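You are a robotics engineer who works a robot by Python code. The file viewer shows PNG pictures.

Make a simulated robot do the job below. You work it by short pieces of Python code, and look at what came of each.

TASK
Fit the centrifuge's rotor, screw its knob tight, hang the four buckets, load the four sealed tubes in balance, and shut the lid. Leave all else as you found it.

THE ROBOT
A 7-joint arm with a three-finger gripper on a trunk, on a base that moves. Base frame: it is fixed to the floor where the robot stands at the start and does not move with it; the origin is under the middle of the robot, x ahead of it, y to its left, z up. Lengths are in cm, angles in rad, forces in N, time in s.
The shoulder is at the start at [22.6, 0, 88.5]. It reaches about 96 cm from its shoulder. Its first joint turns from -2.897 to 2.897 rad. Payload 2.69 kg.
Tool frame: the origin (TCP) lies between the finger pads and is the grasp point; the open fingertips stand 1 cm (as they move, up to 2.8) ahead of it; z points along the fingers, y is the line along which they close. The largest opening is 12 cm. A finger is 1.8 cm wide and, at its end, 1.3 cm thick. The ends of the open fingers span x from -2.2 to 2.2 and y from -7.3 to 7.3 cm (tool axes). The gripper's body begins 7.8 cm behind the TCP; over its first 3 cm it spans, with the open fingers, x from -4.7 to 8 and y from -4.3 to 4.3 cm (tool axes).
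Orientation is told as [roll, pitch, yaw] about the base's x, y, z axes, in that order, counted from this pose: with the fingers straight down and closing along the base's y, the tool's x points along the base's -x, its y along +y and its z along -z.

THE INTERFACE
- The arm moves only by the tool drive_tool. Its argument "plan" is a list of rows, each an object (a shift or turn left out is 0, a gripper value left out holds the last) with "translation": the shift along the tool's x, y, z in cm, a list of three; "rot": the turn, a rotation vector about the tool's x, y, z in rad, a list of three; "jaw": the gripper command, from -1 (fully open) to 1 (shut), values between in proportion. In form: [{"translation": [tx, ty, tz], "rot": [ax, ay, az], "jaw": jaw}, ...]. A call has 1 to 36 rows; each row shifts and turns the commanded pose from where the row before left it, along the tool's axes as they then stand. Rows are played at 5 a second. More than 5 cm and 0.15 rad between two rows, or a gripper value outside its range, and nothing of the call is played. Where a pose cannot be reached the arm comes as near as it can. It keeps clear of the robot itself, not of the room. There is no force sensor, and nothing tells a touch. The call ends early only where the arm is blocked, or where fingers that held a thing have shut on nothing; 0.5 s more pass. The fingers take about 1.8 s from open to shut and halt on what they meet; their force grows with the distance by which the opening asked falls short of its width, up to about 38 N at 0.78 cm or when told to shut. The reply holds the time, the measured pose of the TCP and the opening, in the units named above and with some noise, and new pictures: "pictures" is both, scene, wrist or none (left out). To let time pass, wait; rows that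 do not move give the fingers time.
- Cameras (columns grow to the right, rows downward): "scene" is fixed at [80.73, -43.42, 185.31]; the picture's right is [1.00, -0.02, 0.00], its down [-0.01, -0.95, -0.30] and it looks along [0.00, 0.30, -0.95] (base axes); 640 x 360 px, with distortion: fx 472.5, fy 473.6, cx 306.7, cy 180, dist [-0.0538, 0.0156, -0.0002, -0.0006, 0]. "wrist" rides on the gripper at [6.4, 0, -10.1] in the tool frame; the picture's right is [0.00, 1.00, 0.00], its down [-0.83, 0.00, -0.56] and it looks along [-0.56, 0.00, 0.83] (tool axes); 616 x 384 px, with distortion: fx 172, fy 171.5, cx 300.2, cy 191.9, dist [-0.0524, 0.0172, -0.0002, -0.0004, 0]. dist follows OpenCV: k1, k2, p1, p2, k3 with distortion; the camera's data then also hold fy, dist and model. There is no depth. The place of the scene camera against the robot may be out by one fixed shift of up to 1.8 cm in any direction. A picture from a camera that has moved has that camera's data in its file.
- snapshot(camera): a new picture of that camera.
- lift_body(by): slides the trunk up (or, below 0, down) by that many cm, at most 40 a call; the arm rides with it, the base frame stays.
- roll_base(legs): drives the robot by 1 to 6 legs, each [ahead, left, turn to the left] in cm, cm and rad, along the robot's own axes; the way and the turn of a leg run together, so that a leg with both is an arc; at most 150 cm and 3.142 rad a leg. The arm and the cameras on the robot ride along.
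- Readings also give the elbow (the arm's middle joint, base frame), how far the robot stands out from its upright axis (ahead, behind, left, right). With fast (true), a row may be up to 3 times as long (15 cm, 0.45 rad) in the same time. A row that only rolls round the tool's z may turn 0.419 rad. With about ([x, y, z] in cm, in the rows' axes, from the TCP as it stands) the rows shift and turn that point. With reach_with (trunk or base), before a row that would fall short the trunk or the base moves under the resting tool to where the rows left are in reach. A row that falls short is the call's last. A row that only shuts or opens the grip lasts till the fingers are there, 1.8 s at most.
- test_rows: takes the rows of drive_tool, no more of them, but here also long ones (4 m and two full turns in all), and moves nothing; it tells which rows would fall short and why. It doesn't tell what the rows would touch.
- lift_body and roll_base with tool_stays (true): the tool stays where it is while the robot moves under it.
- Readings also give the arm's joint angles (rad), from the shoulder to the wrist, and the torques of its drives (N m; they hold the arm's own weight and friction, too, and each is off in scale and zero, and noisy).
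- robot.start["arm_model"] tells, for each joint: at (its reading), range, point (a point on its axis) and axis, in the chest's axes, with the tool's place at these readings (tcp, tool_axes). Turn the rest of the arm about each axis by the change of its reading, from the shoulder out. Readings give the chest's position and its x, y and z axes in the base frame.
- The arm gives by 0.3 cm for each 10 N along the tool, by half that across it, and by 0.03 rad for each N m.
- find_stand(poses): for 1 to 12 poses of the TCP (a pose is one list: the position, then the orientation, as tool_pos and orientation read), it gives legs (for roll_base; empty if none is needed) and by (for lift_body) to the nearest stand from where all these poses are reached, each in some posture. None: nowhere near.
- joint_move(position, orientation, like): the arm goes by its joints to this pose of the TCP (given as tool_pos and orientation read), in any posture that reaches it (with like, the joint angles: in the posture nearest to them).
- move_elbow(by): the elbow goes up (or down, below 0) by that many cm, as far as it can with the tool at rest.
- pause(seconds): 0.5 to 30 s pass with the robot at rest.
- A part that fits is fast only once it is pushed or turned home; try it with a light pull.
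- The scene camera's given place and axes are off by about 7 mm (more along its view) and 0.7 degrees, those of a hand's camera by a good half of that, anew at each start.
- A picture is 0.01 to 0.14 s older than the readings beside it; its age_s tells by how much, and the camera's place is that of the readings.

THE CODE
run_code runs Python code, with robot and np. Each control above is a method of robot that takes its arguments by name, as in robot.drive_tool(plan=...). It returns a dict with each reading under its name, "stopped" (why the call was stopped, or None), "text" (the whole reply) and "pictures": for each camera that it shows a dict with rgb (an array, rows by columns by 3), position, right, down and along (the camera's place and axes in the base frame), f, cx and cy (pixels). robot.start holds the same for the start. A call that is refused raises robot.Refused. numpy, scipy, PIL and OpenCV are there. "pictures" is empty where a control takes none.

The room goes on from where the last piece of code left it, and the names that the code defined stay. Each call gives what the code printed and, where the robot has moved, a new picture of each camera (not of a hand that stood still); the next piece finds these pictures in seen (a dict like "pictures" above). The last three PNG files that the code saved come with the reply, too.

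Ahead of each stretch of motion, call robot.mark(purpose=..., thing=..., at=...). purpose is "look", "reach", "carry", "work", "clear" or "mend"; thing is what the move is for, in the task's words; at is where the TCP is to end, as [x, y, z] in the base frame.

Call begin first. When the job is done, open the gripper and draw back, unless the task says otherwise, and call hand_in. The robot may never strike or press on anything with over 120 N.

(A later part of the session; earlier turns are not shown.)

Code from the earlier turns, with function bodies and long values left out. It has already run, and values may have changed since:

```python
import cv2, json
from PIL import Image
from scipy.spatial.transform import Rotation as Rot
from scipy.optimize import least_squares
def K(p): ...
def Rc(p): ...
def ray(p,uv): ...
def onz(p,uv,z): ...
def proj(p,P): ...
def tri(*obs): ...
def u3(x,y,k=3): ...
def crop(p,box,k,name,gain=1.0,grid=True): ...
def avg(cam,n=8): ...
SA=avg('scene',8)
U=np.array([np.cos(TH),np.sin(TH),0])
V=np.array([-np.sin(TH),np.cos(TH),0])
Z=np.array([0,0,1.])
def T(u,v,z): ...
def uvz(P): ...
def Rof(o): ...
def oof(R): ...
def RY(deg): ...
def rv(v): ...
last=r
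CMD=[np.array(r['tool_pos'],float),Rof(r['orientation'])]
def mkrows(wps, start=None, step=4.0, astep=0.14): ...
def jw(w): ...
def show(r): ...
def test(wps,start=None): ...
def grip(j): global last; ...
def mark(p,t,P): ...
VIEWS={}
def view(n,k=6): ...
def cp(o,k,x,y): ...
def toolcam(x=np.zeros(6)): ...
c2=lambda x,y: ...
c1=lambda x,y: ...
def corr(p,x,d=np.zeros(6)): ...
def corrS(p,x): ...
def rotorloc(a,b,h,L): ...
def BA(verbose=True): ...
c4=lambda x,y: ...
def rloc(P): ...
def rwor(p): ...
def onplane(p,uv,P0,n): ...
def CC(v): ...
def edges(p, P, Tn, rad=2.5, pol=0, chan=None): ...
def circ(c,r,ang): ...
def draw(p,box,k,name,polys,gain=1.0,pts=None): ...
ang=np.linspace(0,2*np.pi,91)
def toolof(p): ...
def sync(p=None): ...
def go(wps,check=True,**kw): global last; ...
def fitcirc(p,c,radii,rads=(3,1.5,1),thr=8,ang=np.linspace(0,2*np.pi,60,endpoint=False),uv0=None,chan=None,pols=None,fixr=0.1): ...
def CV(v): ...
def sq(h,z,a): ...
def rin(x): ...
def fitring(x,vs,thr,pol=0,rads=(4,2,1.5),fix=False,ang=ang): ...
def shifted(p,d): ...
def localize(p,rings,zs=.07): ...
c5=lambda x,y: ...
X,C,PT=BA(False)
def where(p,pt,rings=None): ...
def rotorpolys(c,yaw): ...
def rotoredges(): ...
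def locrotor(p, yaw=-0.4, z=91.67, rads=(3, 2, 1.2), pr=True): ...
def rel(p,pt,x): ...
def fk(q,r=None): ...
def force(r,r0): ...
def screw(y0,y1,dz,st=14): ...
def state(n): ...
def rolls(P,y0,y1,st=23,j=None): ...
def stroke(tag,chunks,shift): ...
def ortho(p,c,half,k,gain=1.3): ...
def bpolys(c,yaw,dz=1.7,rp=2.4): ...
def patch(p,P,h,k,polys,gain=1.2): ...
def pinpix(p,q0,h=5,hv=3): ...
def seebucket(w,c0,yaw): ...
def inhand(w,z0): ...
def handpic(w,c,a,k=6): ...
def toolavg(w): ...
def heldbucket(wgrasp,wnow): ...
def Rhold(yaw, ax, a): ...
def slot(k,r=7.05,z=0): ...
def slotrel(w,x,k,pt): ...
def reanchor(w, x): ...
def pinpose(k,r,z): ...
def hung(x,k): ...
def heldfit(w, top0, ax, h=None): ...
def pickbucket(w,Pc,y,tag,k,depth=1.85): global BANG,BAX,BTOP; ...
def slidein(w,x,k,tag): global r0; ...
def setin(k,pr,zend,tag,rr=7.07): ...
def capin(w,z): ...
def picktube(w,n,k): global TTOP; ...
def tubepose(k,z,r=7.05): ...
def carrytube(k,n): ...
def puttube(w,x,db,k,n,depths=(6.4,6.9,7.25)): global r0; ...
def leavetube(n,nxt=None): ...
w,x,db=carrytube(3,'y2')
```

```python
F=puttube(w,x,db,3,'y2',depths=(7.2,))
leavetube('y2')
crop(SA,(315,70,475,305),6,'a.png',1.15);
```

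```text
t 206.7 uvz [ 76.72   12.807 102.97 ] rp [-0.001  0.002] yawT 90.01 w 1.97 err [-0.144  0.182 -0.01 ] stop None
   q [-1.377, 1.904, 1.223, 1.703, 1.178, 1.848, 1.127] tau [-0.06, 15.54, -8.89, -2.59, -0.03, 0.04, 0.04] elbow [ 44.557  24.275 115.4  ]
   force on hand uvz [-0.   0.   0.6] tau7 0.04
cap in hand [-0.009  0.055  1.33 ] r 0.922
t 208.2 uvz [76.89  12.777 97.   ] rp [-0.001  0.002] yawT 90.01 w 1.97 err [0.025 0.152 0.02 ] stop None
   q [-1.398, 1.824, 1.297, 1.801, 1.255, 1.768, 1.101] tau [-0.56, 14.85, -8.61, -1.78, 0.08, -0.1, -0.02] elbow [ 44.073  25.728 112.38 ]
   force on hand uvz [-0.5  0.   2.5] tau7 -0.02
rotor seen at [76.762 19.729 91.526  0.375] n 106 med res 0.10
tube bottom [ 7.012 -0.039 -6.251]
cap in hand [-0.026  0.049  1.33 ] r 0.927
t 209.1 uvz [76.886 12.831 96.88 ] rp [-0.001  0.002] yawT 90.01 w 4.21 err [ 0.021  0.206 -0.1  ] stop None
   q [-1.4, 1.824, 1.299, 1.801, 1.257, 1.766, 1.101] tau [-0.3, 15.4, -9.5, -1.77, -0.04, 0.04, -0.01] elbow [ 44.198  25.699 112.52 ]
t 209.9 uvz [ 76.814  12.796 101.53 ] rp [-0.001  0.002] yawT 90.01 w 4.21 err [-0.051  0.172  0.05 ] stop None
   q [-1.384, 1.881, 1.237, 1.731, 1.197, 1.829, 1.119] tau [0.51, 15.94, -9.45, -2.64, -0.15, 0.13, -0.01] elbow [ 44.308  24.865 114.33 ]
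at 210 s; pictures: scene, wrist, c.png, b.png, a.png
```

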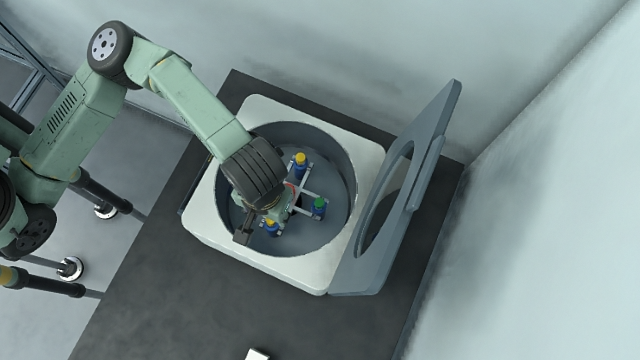

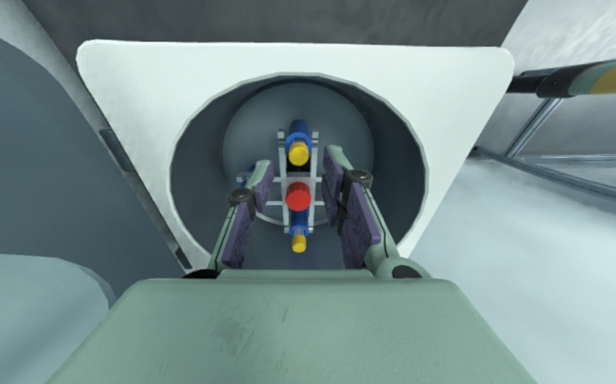

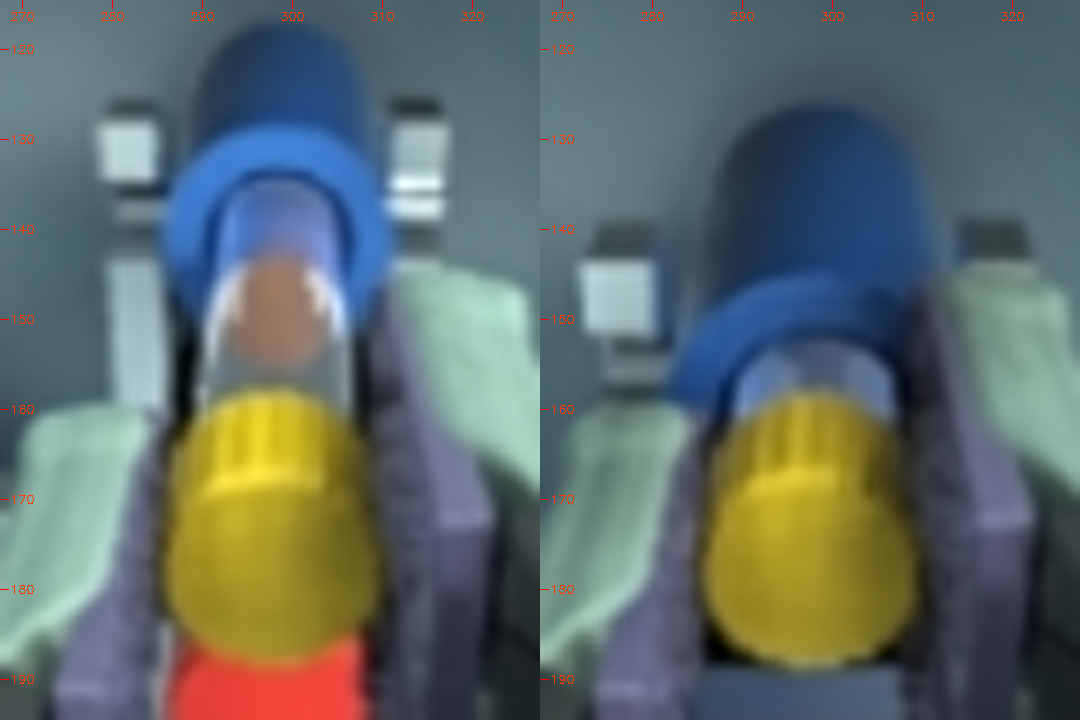

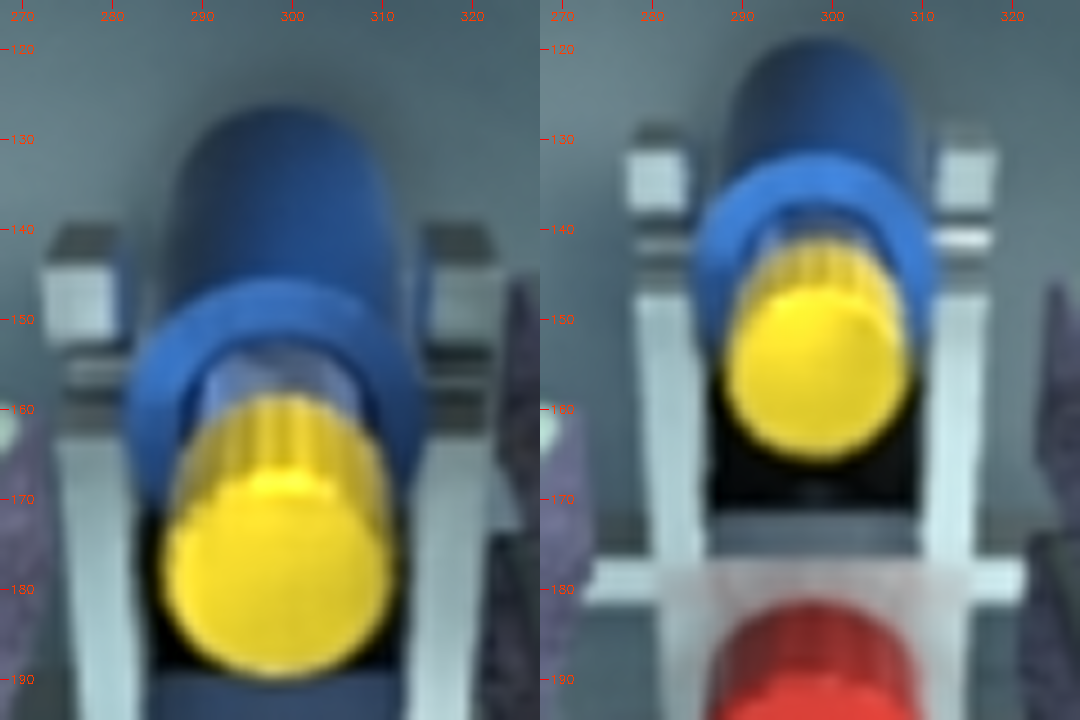

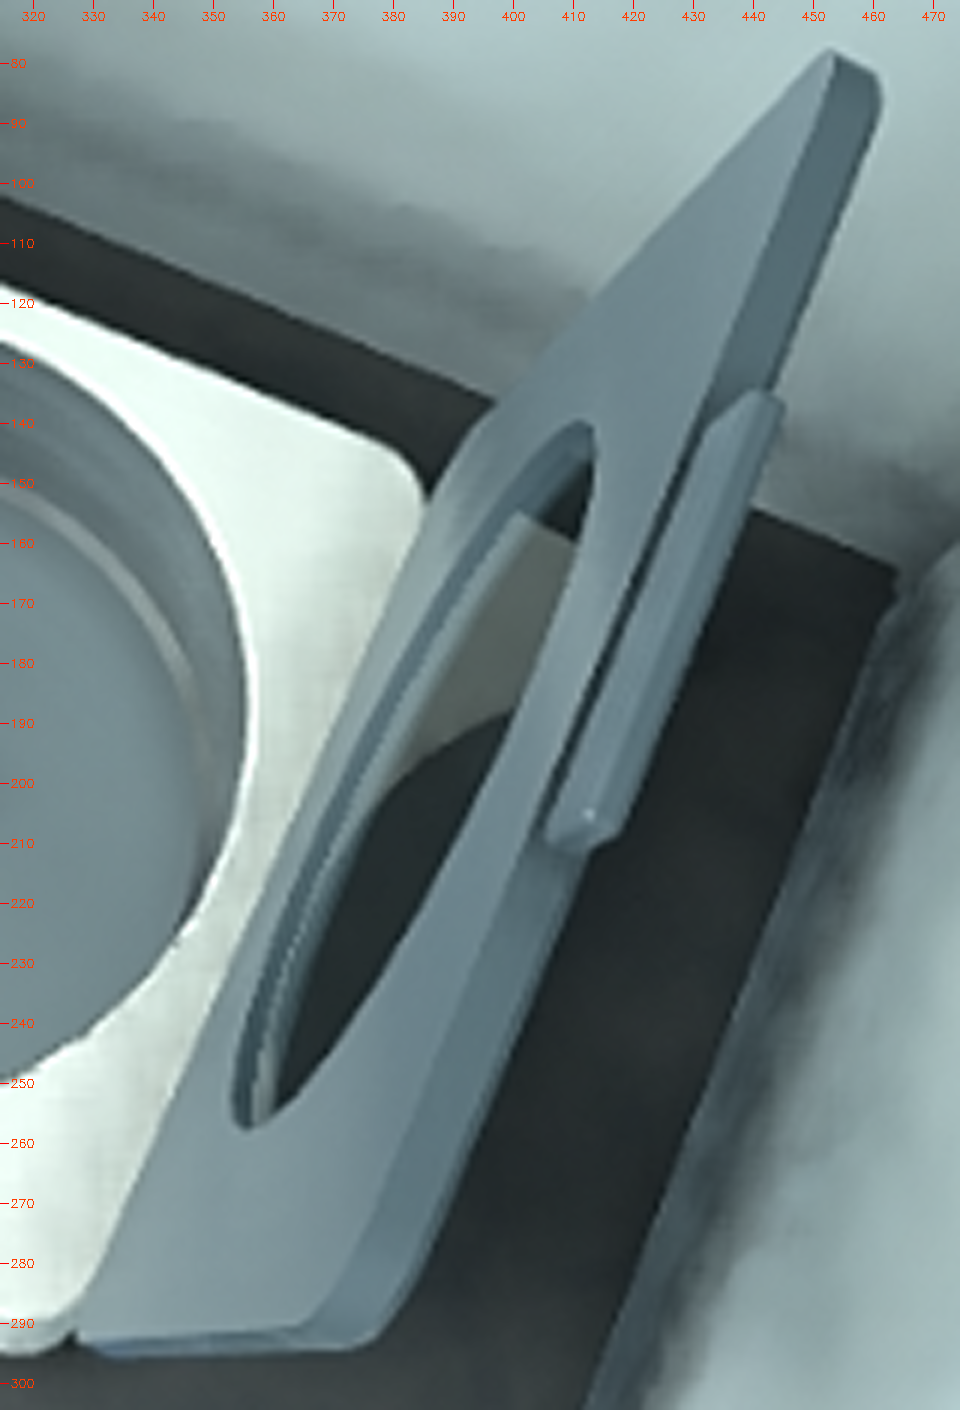

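```python
CS=corrS(SA,X[6:12]);cl=lambda x,y:cp((315,70),6,x,y)
wv=CC('y2i');print('body',[uvz(onz(wv,q,97.54)) for q in[(300,42.5),(110,135),(470,150)]],[uvz(onz(CS,q,97.54)) for q in[cl(150,342),cl(0,285)]])
print('body far',uvz(onz(CC('y1e'),(300,211.5),97.54)))
def lidP(x,s,v,t=0,th=None):
    th=np.radians(x[2] if th is None else th);e=-np.cos(th)*U+np.sin(th)*Z;n=np.sin(th)*U+np.cos(th)*Z
    s,v=np.broadcast_arrays(np.atleast_1d(s).astype(float),np.atleast_1d(v).astype(float))
    return T(x[0],0,x[1])+s[:,None]*e+v[:,None]*V+t*n
def lidcurves(x):
    L,vc,hw,rw=x[3:7];t=np.linspace(0,1,30)
    return{'top':lidP(x,L,vc-hw+3+t*(2*hw-6)),'low':lidP(x,0,vc-hw+3+t*(2*hw-6)),'near':lidP(x,3+t*(L-6),vc-hw),'far':lidP(x,3+t*(L-6),vc+hw),'win':lidP(x,L/2+rw*np.cos(ang),vc+rw*np.sin(ang))}
use=[(CS,['top','near','far','win','low']),(CC('y2i'),['near','win']),(CC('y2e'),['near','win']),(CC('y1e'),['far','low']),(CC(7),['win','low']),(CC(8),['near','low']),(CC(1),['near','low']),(CC('g2e'),['far'])]
xl=np.array([92.3,99,97,31,19.55,15.5,10])
for rad in(12,8,5,3,2):
    cv_=lidcurves(xl);E=[(p,k)+edges(p,cv_[k],np.gradient(cv_[k],axis=0),rad) for p,ks in use for k in ks]
    def okm(p,k,e,st):
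        c=(cv_[k]-p['position'])@Rc(p);H=355 if p is CS else 380
        return(st>4)&(c[:,2]>1)&(np.abs(c[:,0]/c[:,2])<2)&(e[:,0]>3)&(e[:,0]<612)&(e[:,1]>3)&(e[:,1]<H)&((p is CS)|(e[:,1]<265)|(abs(e[:,0]-296)>160+(e[:,1]-278)*.9))
    OK=[okm(p,k,e,st) for p,k,e,n,st in E]
    def f(x):
        cv2_=lidcurves(x);return np.concatenate([(((proj(p,cv2_[k])-e)*n).sum(1))[ok] for (p,k,e,n,st),ok in zip(E,OK)]+[[(x[3]-2*x[5])*3,(x[4]-19.55)*10]])
    o=least_squares(f,xl,loss='cauchy',f_scale=rad/4);xl=o.x;print(xl,np.median(abs(o.fun)))
cv_=lidcurves(xl)
draw(CS,(315,70,475,305),5,'a.png',list(cv_.values()),1.15)
def vis(p,P):
    c=(P-p['position'])@Rc(p);return P[(c[:,2]>1)&(np.abs(c[:,0]/c[:,2])<2.1)&(np.abs(c[:,1]/c[:,2])<1.4)]
draw(wv,(0,0,260,384),4,'b.png',[vis(wv,c) for c in cv_.values() if len(vis(wv,c))>1],1.3)
crop(VIEWS[7],(410,130,616,270),6,'c.png',1.2);
```

```text
body [array([76.643,  4.16 , 97.54 ]), array([92.605, 10.098, 97.54 ]), array([61.329, 11.227, 97.54 ])] [array([81.541, 35.178, 97.54 ]), array([76.117, 35.001, 97.54 ])]
body far [76.767 35.323 97.54 ]
[92.072 98.879 97.816 31.102 19.435 15.481  9.906] 1.3508174069926189
[92.131 98.91  97.55  31.058 19.467 15.477  9.946] 0.5482138861459197
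[92.117 99.022 97.584 30.832 19.478 15.455  9.96 ] 0.4071513719814802
[92.095 99.039 97.615 30.827 19.47  15.441  9.968] 0.2922199423875268
[92.085 99.08  97.628 30.796 19.457 15.431  9.986] 0.236968265764045
at 210 s; pictures: a.png, b.png, c.png
```

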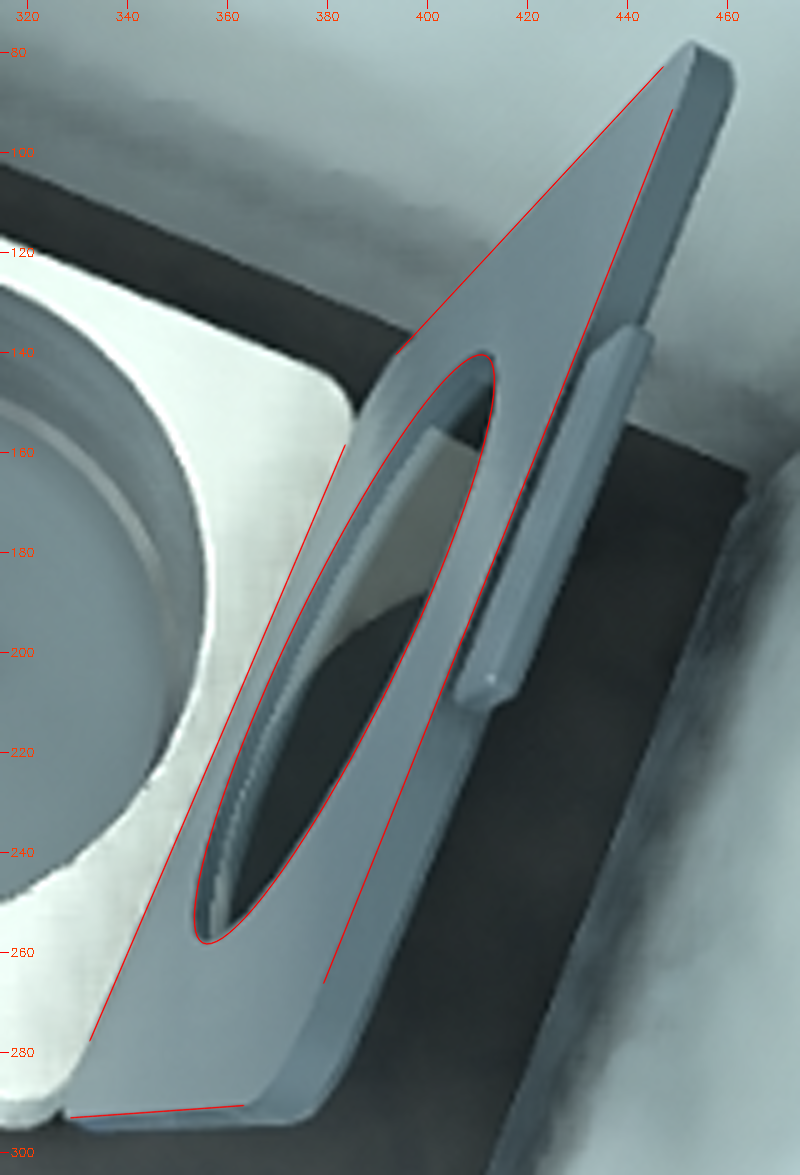

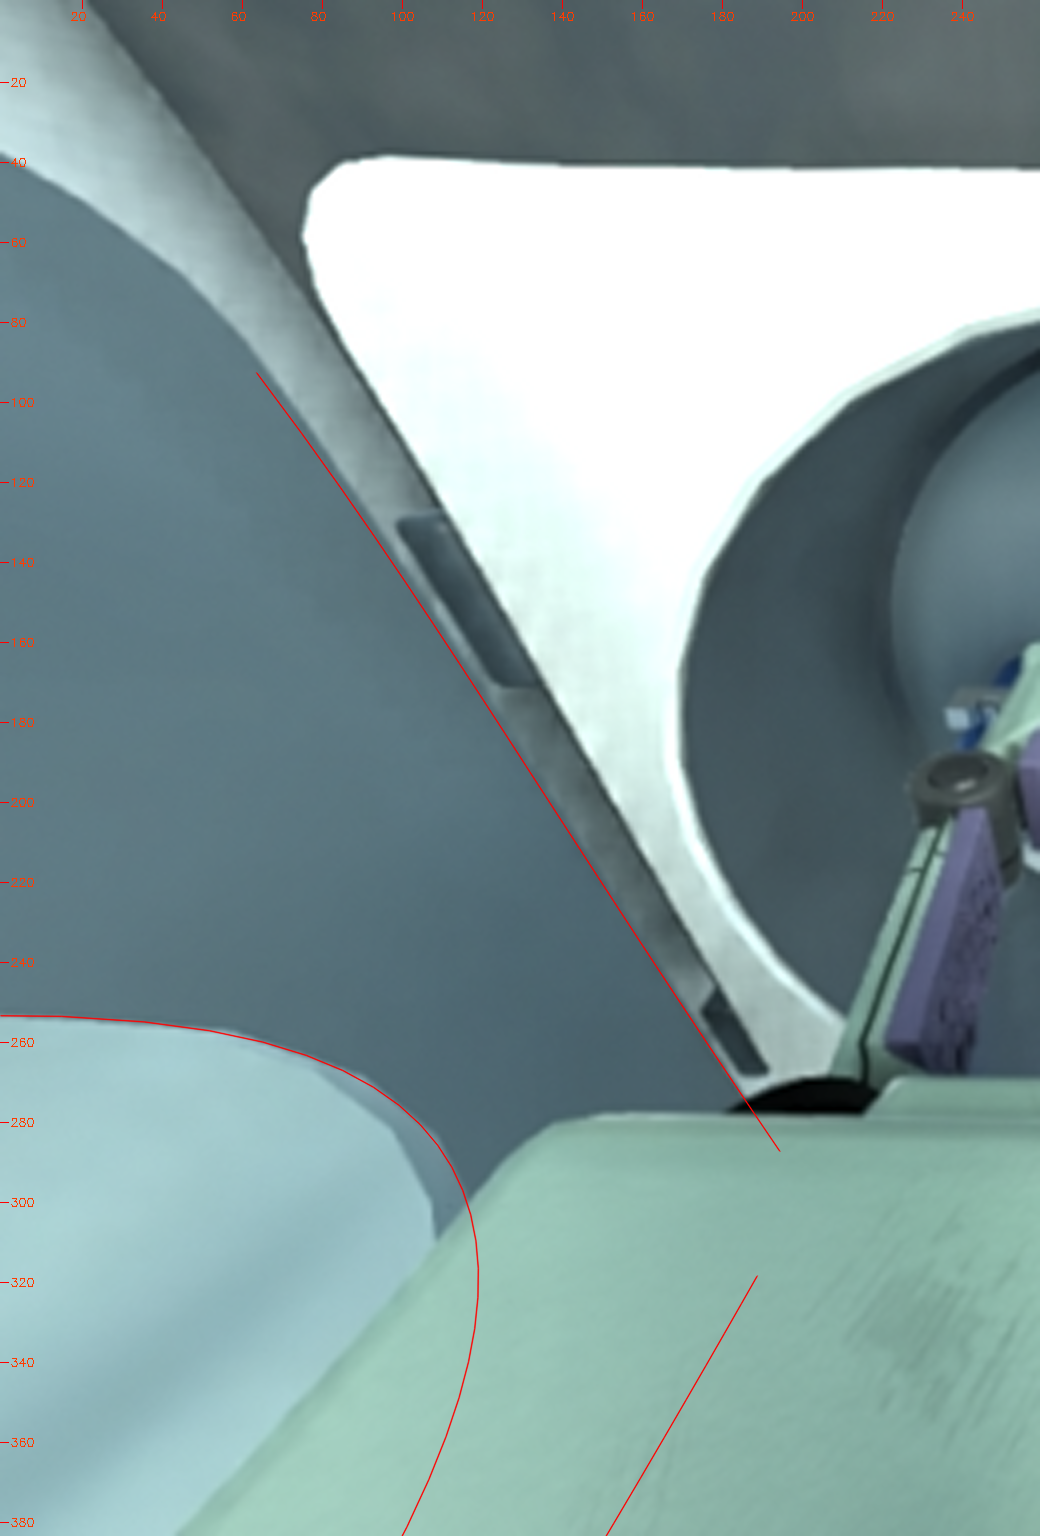

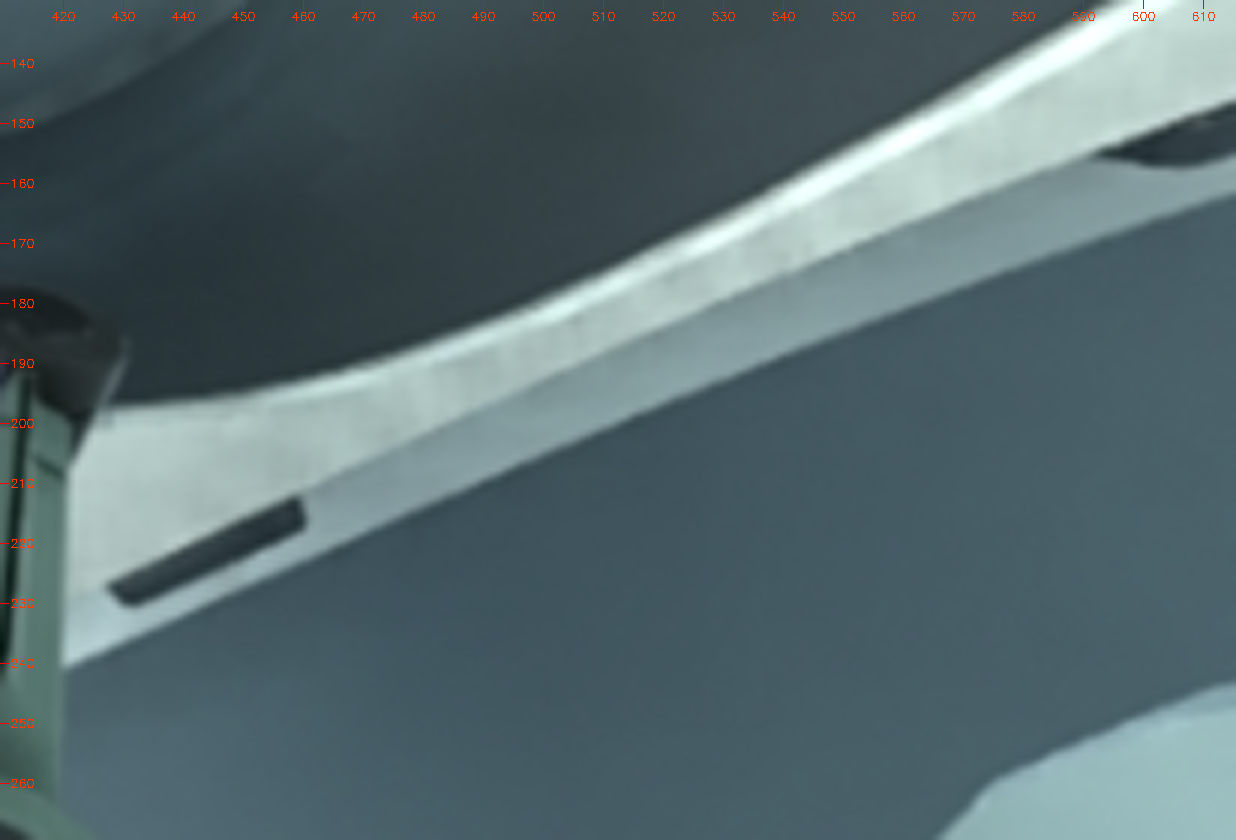

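```python
HG=T(92.8,0,98.35)
def lidpose(th,rho,psi,sg=-1,vt=6.0,back=0,dn=0):
    # pad tips (2.8 ahead of the TCP) at radius rho and v=vt in the lid's mid plane
    t=np.radians(th);e=-np.cos(t)*U+np.sin(t)*Z;n=np.sin(t)*U+np.cos(t)*Z;p=np.radians(psi)
    z=V*np.cos(p)-e*np.sin(p);y=sg*n;R=np.array([np.cross(y,z),y,z]).T
    return HG+rho*e+vt*V-z*(2.8+back)+dn*n,R
def ttext(wps):
    rows,P,R=mkrows(wps,step=400,astep=3.2);return robot.test_rows(plan=rows)['text']
ths=[97.6,85,70,55,40,25,12,4]
import time;t0=time.time()
for sh in[(0,0),(0,-15),(0,-25)]:
  for rho in(20,26):
    for psi in(0,20,40):
      for sg in(-1,1):
        o=-T(*sh,0);P0,R0_=lidpose(97.6,rho,psi,sg,back=6)
        Rm=CMD[1]@rv(Rot.from_matrix(CMD[1].T@R0_).as_rotvec()*.3)
        wps=[(T(82,0,109)+o,Rm,None),(P0+o,R0_,None)]+[(lidpose(t,rho,psi,sg)[0]+o,lidpose(t,rho,psi,sg)[1],None) for t in ths]
        print(sh,rho,psi,sg,ttext(wps)[:135])
print(time.time()-t0)
```

```text
(0, 0) 20 0 -1 would fall short: row 1, 2, 3, 4, 5, 6, 7, 8, 9, 10 (row 1: joint 2, 6 at its end (1 is at the shoulder); short by 1.1 cm and 0.035 rad
(0, 0) 20 0 1 would fall short: row 2, 3, 4, 5, 6, 7, 8, 9, 10 (row 2: joint 2, 6 at its end (1 is at the shoulder); short by 7.3 cm and 0.96 rad; an
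(0, 0) 20 20 -1 would fall short: row 2, 3, 4, 5, 6, 7, 8, 9, 10 (row 2: joint 2, 6 at its end (1 is at the shoulder); short by 18.2 cm and 0.838 rad; 
(0, 0) 20 20 1 would fall short: row 2, 3, 4, 5, 6, 7, 8, 9, 10 (row 2: joint 2, 6 at its end (1 is at the shoulder); short by 8.7 cm and 1.012 rad; a
(0, 0) 20 40 -1 would fall short: row 2, 3, 4, 5, 6, 7, 8, 9, 10 (row 2: joint 2, 6 at its end (1 is at the shoulder); short by 18.6 cm and 0.559 rad; 
(0, 0) 20 40 1 would fall short: row 2, 3, 4, 5, 6, 7, 8, 9, 10 (row 2: joint 2, 6 at its end (1 is at the shoulder); short by 10.5 cm and 1.117 rad; 
(0, 0) 26 0 -1 would fall short: row 1, 2, 3, 4, 5, 6, 7, 8, 9, 10 (row 1: joint 2, 6 at its end (1 is at the shoulder); short by 1.1 cm and 0.035 rad
(0, 0) 26 0 1 would fall short: row 2, 3, 4, 5, 6, 7, 8, 9, 10 (row 2: joint 2, 6 at its end (1 is at the shoulder); short by 9.6 cm and 0.995 rad; a
(0, 0) 26 20 -1 would fall short: row 2, 3, 4, 5, 6, 7, 8, 9, 10 (row 2: joint 2, 6 at its end (1 is at the shoulder); short by 23.1 cm and 0.855 rad; 
(0, 0) 26 20 1 would fall short: row 2, 3, 4, 5, 6, 7, 8, 9, 10 (row 2: joint 2, 6 at its end (1 is at the shoulder); short by 12.0 cm and 1.1 rad; th
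(0, 0) 26 40 -1 would fall short: row 2, 3, 4, 5, 6, 7, 8, 9, 10 (row 2: joint 2, 6 at its end (1 is at the shoulder); short by 23.6 cm and 0.576 rad; 
(0, 0) 26 40 1 would fall short: row 2, 3, 4, 5, 6, 7, 8, 9, 10 (row 2: joint 2, 6 at its end (1 is at the shoulder); short by 14.7 cm and 1.239 rad; 
(0, -15) 20 0 -1 would fall short: row 2, 3, 4, 5, 6, 7, 8, 9, 10 (row 2: joint 2, 6 at its end (1 is at the shoulder); short by 13.9 cm and 0.925 rad; 
(0, -15) 20 0 1 would fall short: row 2, 3, 4, 5, 6, 7, 8, 9, 10 (row 2: joint 2, 6 at its end (1 is at the shoulder); short by 2.9 cm and 0.384 rad; a
(0, -15) 20 20 -1 would fall short: row 2, 3, 4, 5, 6, 7, 8, 9, 10 (row 2: joint 2, 6 at its end (1 is at the shoulder); short by 14.5 cm and 0.681 rad; 
(0, -15) 20 20 1 would fall short: row 2, 3, 4, 5, 6, 7, 8, 9, 10 (row 2: joint 2, 6 at its end (1 is at the shoulder); short by 3.5 cm and 0.401 rad; a
(0, -15) 20 40 -1 would fall short: row 2, 3, 4, 9, 10 (row 2: joint 2, 6 at its end (1 is at the shoulder); short by 15.5 cm and 0.454 rad; the last pos
(0, -15) 20 40 1 would fall short: row 2, 3, 4, 9, 10 (row 2: joint 2, 6 at its end (1 is at the shoulder); short by 5.0 cm and 0.541 rad; the last pose
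(0, -15) 26 0 -1 would fall short: row 2, 3, 4, 5, 6, 7, 8, 9, 10 (row 2: joint 2, 6 at its end (1 is at the shoulder); short by 18.3 cm and 0.96 rad; a
(0, -15) 26 0 1 would fall short: row 2, 3, 4, 5, 6, 7, 8, 9, 10 (row 2: joint 2, 6 at its end (1 is at the shoulder); short by 3.7 cm and 0.384 rad; a
(0, -15) 26 20 -1 would fall short: row 2, 3, 4, 5, 6, 7, 8, 9, 10 (row 2: joint 2, 6 at its end (1 is at the shoulder); short by 19.6 cm and 0.716 rad; 
(0, -15) 26 20 1 would fall short: row 2, 3, 4, 5, 6, 7, 8, 9, 10 (row 2: joint 2, 6 at its end (1 is at the shoulder); short by 5.2 cm and 0.489 rad; t
(0, -15) 26 40 -1 would fall short: row 2, 3, 4, 5, 6, 7, 8, 9, 10 (row 2: joint 2, 6 at its end (1 is at the shoulder); short by 20.8 cm and 0.506 rad; 
(0, -15) 26 40 1 would fall short: row 2, 3, 4, 5, 6, 7, 8, 9, 10 (row 2: joint 2, 6 at its end (1 is at the shoulder); short by 8.4 cm and 0.716 rad; t
(0, -25) 20 0 -1 would fall short: row 6, 7, 8, 9, 10 (row 6: joint 2, 6 at its end (1 is at the shoulder); short by 4.2 cm and 0.209 rad; another postu
(0, -25) 20 0 1 would fall short: row 6, 7, 8, 9, 10 (row 6: joint 2, 6 at its end (1 is at the shoulder); short by 4.2 cm and 0.209 rad; another postu
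(0, -25) 20 20 -1 every row is in reach
(0, -25) 20 20 1 would fall short: row 9, 10 (row 9: joint 5, 7 at its end (1 is at the shoulder); short by 1.3 cm and 0.07 rad; another posture of the 
(0, -25) 20 40 -1 would fall short: row 2, 3, 10 (row 2: the arm is stretched; short by 3.2 cm and 0.087 rad; another posture of the arm reaches the last
(0, -25) 20 40 1 would fall short: row 2, 3, 10 (row 2: the arm is stretched; short by 1.1 cm and 0.105 rad; another posture of the arm reaches the last
(0, -25) 26 0 -1 would fall short: row 5, 6, 7, 8, 9, 10 (row 5: joint 2, 6 at its end (1 is at the shoulder); short by 1.2 cm and 0.052 rad; another po
(0, -25) 26 0 1 would fall short: row 5, 6, 7, 8, 9, 10 (row 5: joint 2, 6 at its end (1 is at the shoulder); short by 1.2 cm and 0.052 rad; another po
(0, -25) 26 20 -1 would fall short: row 6, 7, 10 (row 6: the arm would meet the robot's body; short by 2.5 cm and 0.087 rad; the last pose is in reach wi
(0, -25) 26 20 1 would fall short: row 6, 7, 9, 10 (row 6: the arm would meet the robot's body; short by 2.9 cm and 0.105 rad; the last pose is in reach
(0, -25) 26 40 -1 would fall short: row 2, 3, 4, 9, 10 (row 2: joint 2, 6 at its end (1 is at the shoulder); short by 15.0 cm and 0.367 rad; the last pos
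(0, -25) 26 40 1 would fall short: row 2, 3, 4, 9, 10 (row 2: joint 2 at its end (1 is at the shoulder); short by 3.7 cm and 0.297 rad; the last pose is
24.23532748222351
at 210 s; pictures: scene, wrist
```

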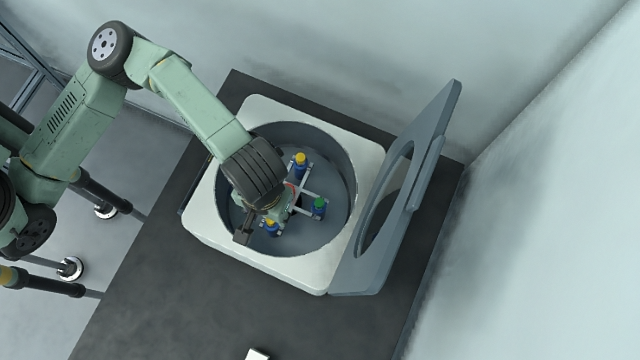

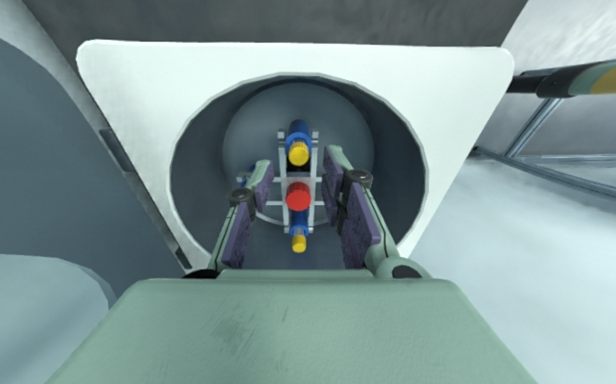

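```python
for sh in[(0,-30),(0,-35),(3,-35),(-4,-28),(3,-40)]:
  for rho in(23,26):
    for psi in(5,12,20,28):
        sg=-1;o=-T(*sh,0);P0,R0_=lidpose(97.6,rho,psi,sg,back=5)
        Rm=CMD[1]@rv(Rot.from_matrix(CMD[1].T@R0_).as_rotvec()*.4)
        wps=[(CMD[0]+Z*3,CMD[1],None),(P0+o,R0_,None)]+[(lidpose(t,rho,psi,sg)[0]+o,lidpose(t,rho,psi,sg)[1],None) for t in ths]+[(lidpose(4,rho,psi,sg,back=6)[0]+o,lidpose(4,rho,psi,sg)[1],None)]
        print(sh,rho,psi,sg,ttext(wps)[:135])
print(last['text'])
# floor maps from the wrist pictures
ims=[]
for v in('b1a','b2a','g2e','y2d','b4e','b2e'):
    c=CC(v);im=ortho(c,[20,-40,0],75,4,1.0)
    g=(np.arange(600)+.5)/4-75;vv,uu=np.meshgrid(-g,-g);Pw=T(20,-40,0)+uu[...,None]*U+vv[...,None]*V;cc=(Pw-c['position'])@Rc(c)
    im[(cc[...,2]<1)|(np.hypot(cc[...,0],cc[...,1])>2.2*cc[...,2])]=0
    for(u_,v_,col) in[(12.2,-7.7,(255,0,0)),(12.2,-40,(0,200,0))]:cv2.circle(im,(int(300-(v_+40)*4),int(300-(u_-20)*4)),122,col,1)
    ims.append(im)
Image.fromarray(np.vstack([np.hstack(ims[:3]),np.hstack(ims[3:])])).save('a.png')
```

```text
(0, -30) 23 5 -1 would fall short: row 7, 8, 9, 10, 11 (row 7: the arm would meet the robot's body; short by 1.1 cm and 0.052 rad; another posture of th
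(0, -30) 23 12 -1 would fall short: row 11 (row 11: the arm would meet the robot's body; short by 3.0 cm and 0.0 rad; another posture of the arm reaches 
(0, -30) 23 20 -1 would fall short: row 10, 11 (row 10: the arm would meet the robot's body; short by 1.7 cm and 0.07 rad; another posture of the arm rea
(0, -30) 23 28 -1 would fall short: row 2, 3, 10, 11 (row 2: the arm is stretched; short by 1.1 cm and 0.035 rad; the last pose is in reach with the trun
(0, -30) 26 5 -1 would fall short: row 2, 5, 7, 8, 9, 10, 11 (row 2: joint 2, 6 at its end (1 is at the shoulder); short by 16.0 cm and 0.75 rad; anothe
(0, -30) 26 12 -1 would fall short: row 2, 11 (row 2: joint 2, 6 at its end (1 is at the shoulder); short by 17.5 cm and 0.733 rad; another posture of th
(0, -30) 26 20 -1 would fall short: row 2, 10, 11 (row 2: joint 2, 6 at its end (1 is at the shoulder); short by 18.6 cm and 0.663 rad; the last pose is 
(0, -30) 26 28 -1 would fall short: row 2, 3, 10, 11 (row 2: joint 2, 6 at its end (1 is at the shoulder); short by 19.5 cm and 0.611 rad; the last pose 
(0, -35) 23 5 -1 would fall short: row 11 (row 11: the arm would meet the robot's body; short by 1.9 cm and 0.0 rad; another posture of the arm reaches 
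(0, -35) 23 12 -1 every row is in reach
(0, -35) 23 20 -1 would fall short: row 10, 11 (row 10: the arm would meet the robot's body; short by 2.8 cm and 0.122 rad; another posture of the arm re
(0, -35) 23 28 -1 would fall short: row 2, 3, 10, 11 (row 2: the arm is stretched; short by 3.7 cm and 0.105 rad; another posture of the arm reaches the 
(0, -35) 26 5 -1 would fall short: row 11 (row 11: the arm would meet the robot's body; short by 2.1 cm and 0.0 rad; another posture of the arm reaches 
(0, -35) 26 12 -1 would fall short: row 10, 11 (row 10: the arm would meet the robot's body; short by 1.4 cm and 0.052 rad; another posture of the arm re
(0, -35) 26 20 -1 would fall short: row 2, 3, 10, 11 (row 2: the arm is stretched; short by 1.8 cm and 0.052 rad; another posture of the arm reaches the 
(0, -35) 26 28 -1 would fall short: row 2, 3, 9, 10, 11 (row 2: the arm is stretched; short by 6.8 cm and 0.192 rad; the last pose is in reach with the t
(3, -35) 23 5 -1 would fall short: row 11 (row 11: the arm would meet the robot's body; short by 2.1 cm and 0.0 rad; another posture of the arm reaches 
(3, -35) 23 12 -1 would fall short: row 10, 11 (row 10: the arm would meet the robot's body; short by 1.5 cm and 0.07 rad; another posture of the arm rea
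(3, -35) 23 20 -1 would fall short: row 10, 11 (row 10: the arm would meet the robot's body; short by 3.3 cm and 0.14 rad; another posture of the arm rea
(3, -35) 23 28 -1 would fall short: row 9, 10, 11 (row 9: the arm would meet the robot's body; short by 0.6 cm and 0.017 rad; the last pose is in reach w
(3, -35) 26 5 -1 would fall short: row 5, 11 (row 5: the arm would meet the robot's body; short by 3.4 cm and 0.122 rad; another posture of the arm reac
(3, -35) 26 12 -1 would fall short: row 10, 11 (row 10: the arm would meet the robot's body; short by 2.6 cm and 0.105 rad; another posture of the arm re
(3, -35) 26 20 -1 would fall short: row 10, 11 (row 10: the arm would meet the robot's body; short by 3.9 cm and 0.14 rad; the last pose is in reach with
(3, -35) 26 28 -1 would fall short: row 2, 3, 9, 10, 11 (row 2: joint 2, 6 at its end (1 is at the shoulder); short by 16.8 cm and 0.506 rad; the last po
(-4, -28) 23 5 -1 would fall short: row 7, 8, 9, 10, 11 (row 7: the arm would meet the robot's body; short by 1.0 cm and 0.035 rad; another posture of th
(-4, -28) 23 12 -1 would fall short: row 11 (row 11: the arm would meet the robot's body; short by 4.1 cm and 0.0 rad; another posture of the arm reaches 
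(-4, -28) 23 20 -1 would fall short: row 2, 3 (row 2: the arm is stretched; short by 2.4 cm and 0.087 rad; another posture of the arm reaches the last pos
(-4, -28) 23 28 -1 would fall short: row 2, 3, 10, 11 (row 2: the arm is stretched; short by 6.3 cm and 0.192 rad; another posture of the arm reaches the 
(-4, -28) 26 5 -1 would fall short: row 7, 8, 9, 10, 11 (row 7: the arm would meet the robot's body; short by 5.3 cm and 0.192 rad; another posture of th
(-4, -28) 26 12 -1 would fall short: row 2, 3, 11 (row 2: the arm is stretched; short by 0.7 cm and 0.017 rad; another posture of the arm reaches the last
(-4, -28) 26 20 -1 would fall short: row 2, 3, 10 (row 2: joint 2, 6 at its end (1 is at the shoulder); short by 18.7 cm and 0.646 rad; another posture of
(-4, -28) 26 28 -1 would fall short: row 2, 3, 4, 10, 11 (row 2: joint 2, 6 at its end (1 is at the shoulder); short by 20.3 cm and 0.611 rad; the last po
(3, -40) 23 5 -1 every row is in reach
(3, -40) 23 12 -1 would fall short: row 10, 11 (row 10: the arm would meet the robot's body; short by 2.8 cm and 0.122 rad; another posture of the arm re
(3, -40) 23 20 -1 would fall short: row 9, 10, 11 (row 9: the arm would meet the robot's body; short by 0.7 cm and 0.035 rad; another posture of the arm 
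(3, -40) 23 28 -1 would fall short: row 2, 3, 9, 10, 11 (row 2: the arm is stretched; short by 2.1 cm and 0.052 rad; another posture of the arm reaches t
(3, -40) 26 5 -1 would fall short: row 10 (row 10: the arm would meet the robot's body; short by 1.4 cm and 0.052 rad; another posture of the arm reache
(3, -40) 26 12 -1 would fall short: row 10, 11 (row 10: the arm would meet the robot's body; short by 3.9 cm and 0.157 rad; another posture of the arm re
(3, -40) 26 20 -1 would fall short: row 3, 9, 10, 11 (row 3: the arm is stretched; short by 2.5 cm and 0.0 rad; another posture of the arm reaches the la
(3, -40) 26 28 -1 would fall short: row 2, 3, 9, 10, 11 (row 2: the arm is stretched; short by 5.6 cm and 0.157 rad; another posture of the arm reaches t
clock: 209.9
tool_pos: [74.82, -21.59, 101.53]
orientation: [-0.001, 0.002, 1.125]
gripper_width: 4.21
joint angles: [-1.384, 1.881, 1.237, 1.731, 1.197, 1.829, 1.119]
joint torques: [0.51, 15.94, -9.45, -2.64, -0.15, 0.13, -0.01]
elbow: [50.7, 3.32, 114.33]
joints allow a turn about the tool's z of: [1.92, -0.873]
trunk travel left (down, up): [-60.1, 1.2]
robot x, y, heading: [7.73, -12.17, -0.446]
stands out: [69.5, 30.6, 39.8, 30.6]
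chest position: [18.94, -17.62, 102.35]
chest axes: [[0.9019, -0.4319, 0.0001], [0.4319, 0.9019, 0.0001], [-0.0001, 0.0, 1.0]]
at 210 s; pictures: scene, wrist, a.png
```

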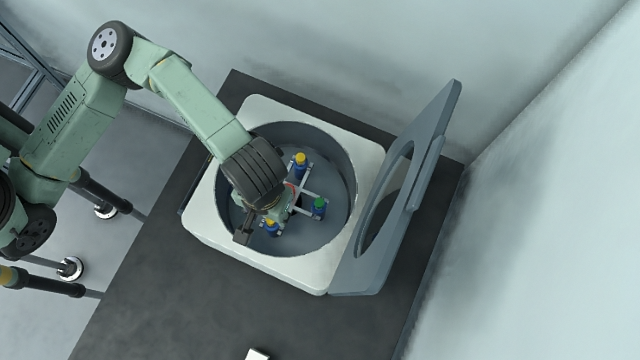

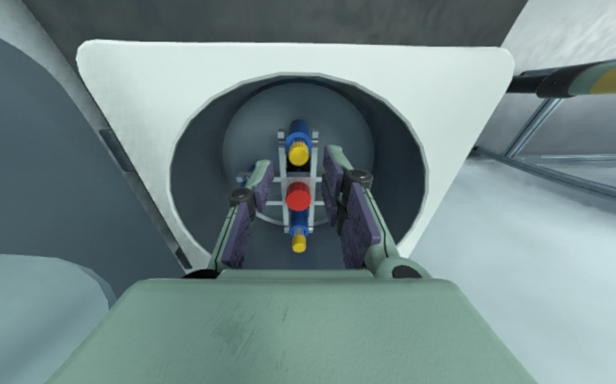

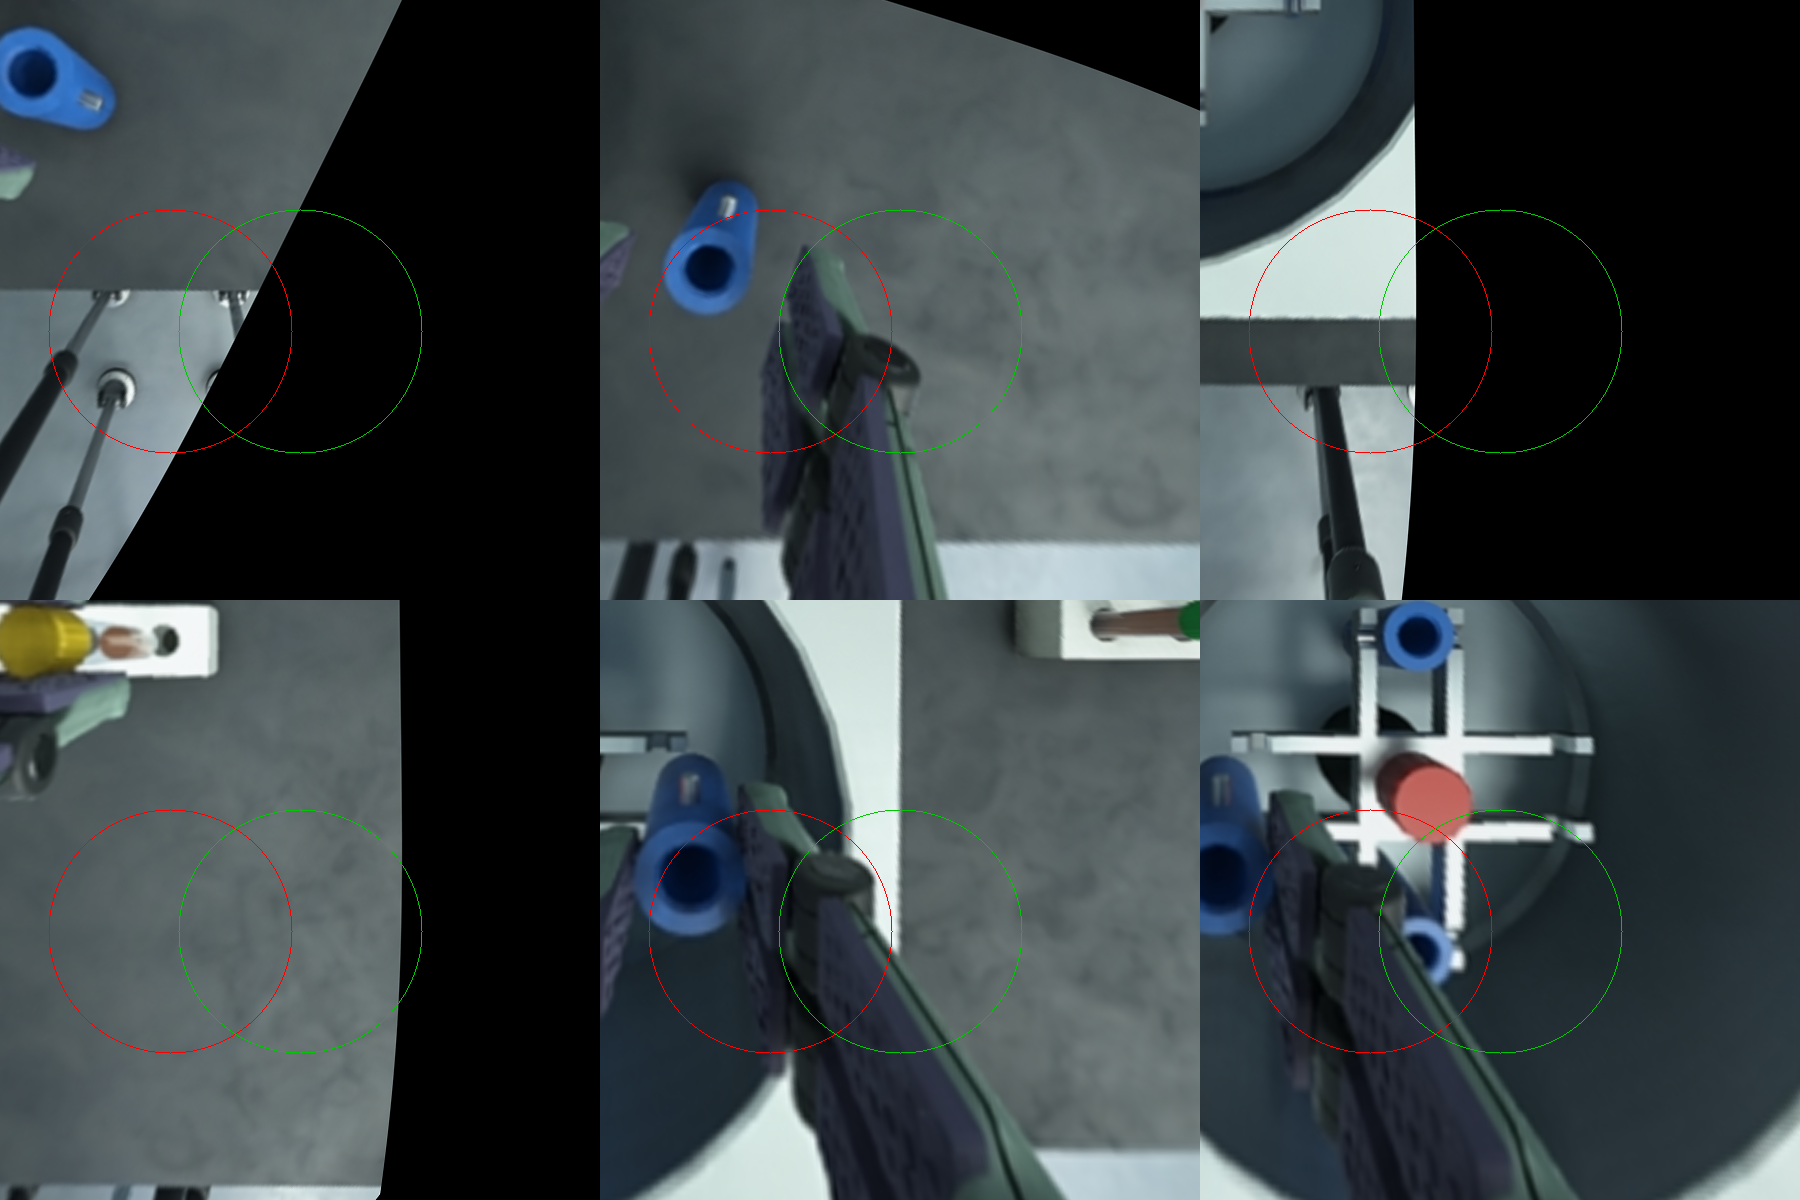

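```python
c0=np.array([*last['robot x, y, heading'][:2],0])
def emu(wps,cen,dh):
    Rb_=rv([0,0,-np.radians(dh)]);return[(c0+Rb_@(w[0]-T(*cen,0)),Rb_@w[1],None) for w in wps]
def presspose(rho,psi,z,pit=35,vt=7):
    P,R=lidpose(0,rho,psi,-1,vt);tip=P+R[:,2]*2.8;tip[2]=z;R=R@rv([-np.radians(pit),0,0]);return tip-R[:,2]*2.8,R
for cen,dh in[((14,-42),20),((14,-46),20),((15,-50),20),((16,-48),30),((16,-53),30)]:
  for rho,psi in[(26,8),(26,13),(26,18),(24.5,13)]:
        wps=[lidpose(97.6,rho,psi,back=6)]+[lidpose(t,rho,psi) for t in ths]+[lidpose(4,rho,psi,back=5),presspose(rho,psi,104),presspose(rho,psi,99.5)]
        print(cen,dh,rho,psi,ttext([(CMD[0]+Z*3,CMD[1],None)]+emu(wps,cen,dh))[:125])
print(uvz(presspose(26,13,100)[1][:,2]))
crop(VIEWS['b2a'],(270,160,616,384),4,'a.png',1.0);
print([uvz(onz(CC('b2a'),q,0)) for q in[(460,280),(477,250),(612,226)]])
```

```text
(14, -42) 20 26 8 would fall short: row 2, 3, 8, 9, 10, 11, 12 (row 2: joint 2, 6 at its end (1 is at the shoulder); short by 20.2 cm and 0.855
(14, -42) 20 26 13 would fall short: row 2, 3, 11 (row 2: joint 2, 6 at its end (1 is at the shoulder); short by 20.5 cm and 0.785 rad; another 
(14, -42) 20 26 18 would fall short: row 2, 3, 10, 11, 12 (row 2: joint 2, 6 at its end (1 is at the shoulder); short by 21.0 cm and 0.75 rad; a
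(14, -42) 20 24.5 13 would fall short: row 2, 11, 12, 13 (row 2: joint 2, 6 at its end (1 is at the shoulder); short by 18.8 cm and 0.75 rad; anot
(14, -46) 20 26 8 would fall short: row 2, 11 (row 2: joint 2, 6 at its end (1 is at the shoulder); short by 17.6 cm and 0.733 rad; another pos
(14, -46) 20 26 13 would fall short: row 2, 11 (row 2: joint 2, 6 at its end (1 is at the shoulder); short by 18.0 cm and 0.698 rad; another pos
(14, -46) 20 26 18 would fall short: row 2, 10, 11 (row 2: joint 2, 6 at its end (1 is at the shoulder); short by 19.1 cm and 0.698 rad; another
(14, -46) 20 24.5 13 every row is in reach
(15, -50) 20 26 8 every row is in reach
(15, -50) 20 26 13 would fall short: row 10, 11 (row 10: the arm would meet the robot's body; short by 1.9 cm and 0.07 rad; another posture of t
(15, -50) 20 26 18 would fall short: row 10, 11 (row 10: the arm would meet the robot's body; short by 3.1 cm and 0.122 rad; another posture of 
(15, -50) 20 24.5 13 would fall short: row 10 (row 10: the arm would meet the robot's body; short by 1.2 cm and 0.052 rad; another posture of the 
(16, -48) 30 26 8 would fall short: row 2, 11 (row 2: joint 2, 6 at its end (1 is at the shoulder); short by 21.9 cm and 0.82 rad; another post
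(16, -48) 30 26 13 would fall short: row 2, 12 (row 2: joint 2, 6 at its end (1 is at the shoulder); short by 22.3 cm and 0.785 rad; another pos
(16, -48) 30 26 18 would fall short: row 2, 11, 12 (row 2: joint 2, 6 at its end (1 is at the shoulder); short by 22.8 cm and 0.768 rad; another
(16, -48) 30 24.5 13 would fall short: row 2 (row 2: joint 2, 6 at its end (1 is at the shoulder); short by 20.2 cm and 0.733 rad; another posture
(16, -53) 30 26 8 every row is in reach
(16, -53) 30 26 13 every row is in reach
(16, -53) 30 26 18 would fall short: row 10, 11 (row 10: the arm would meet the robot's body; short by 2.5 cm and 0.087 rad; another posture of 
(16, -53) 30 24.5 13 every row is in reach
[ 0.184  0.798 -0.574]
[array([-177.396, -133.005,   -0.   ]), array([-117.911, -137.217,    0.   ]), array([-111.053, -232.049,    0.   ])]
at 210 s; pictures: scene, wrist, a.png
```

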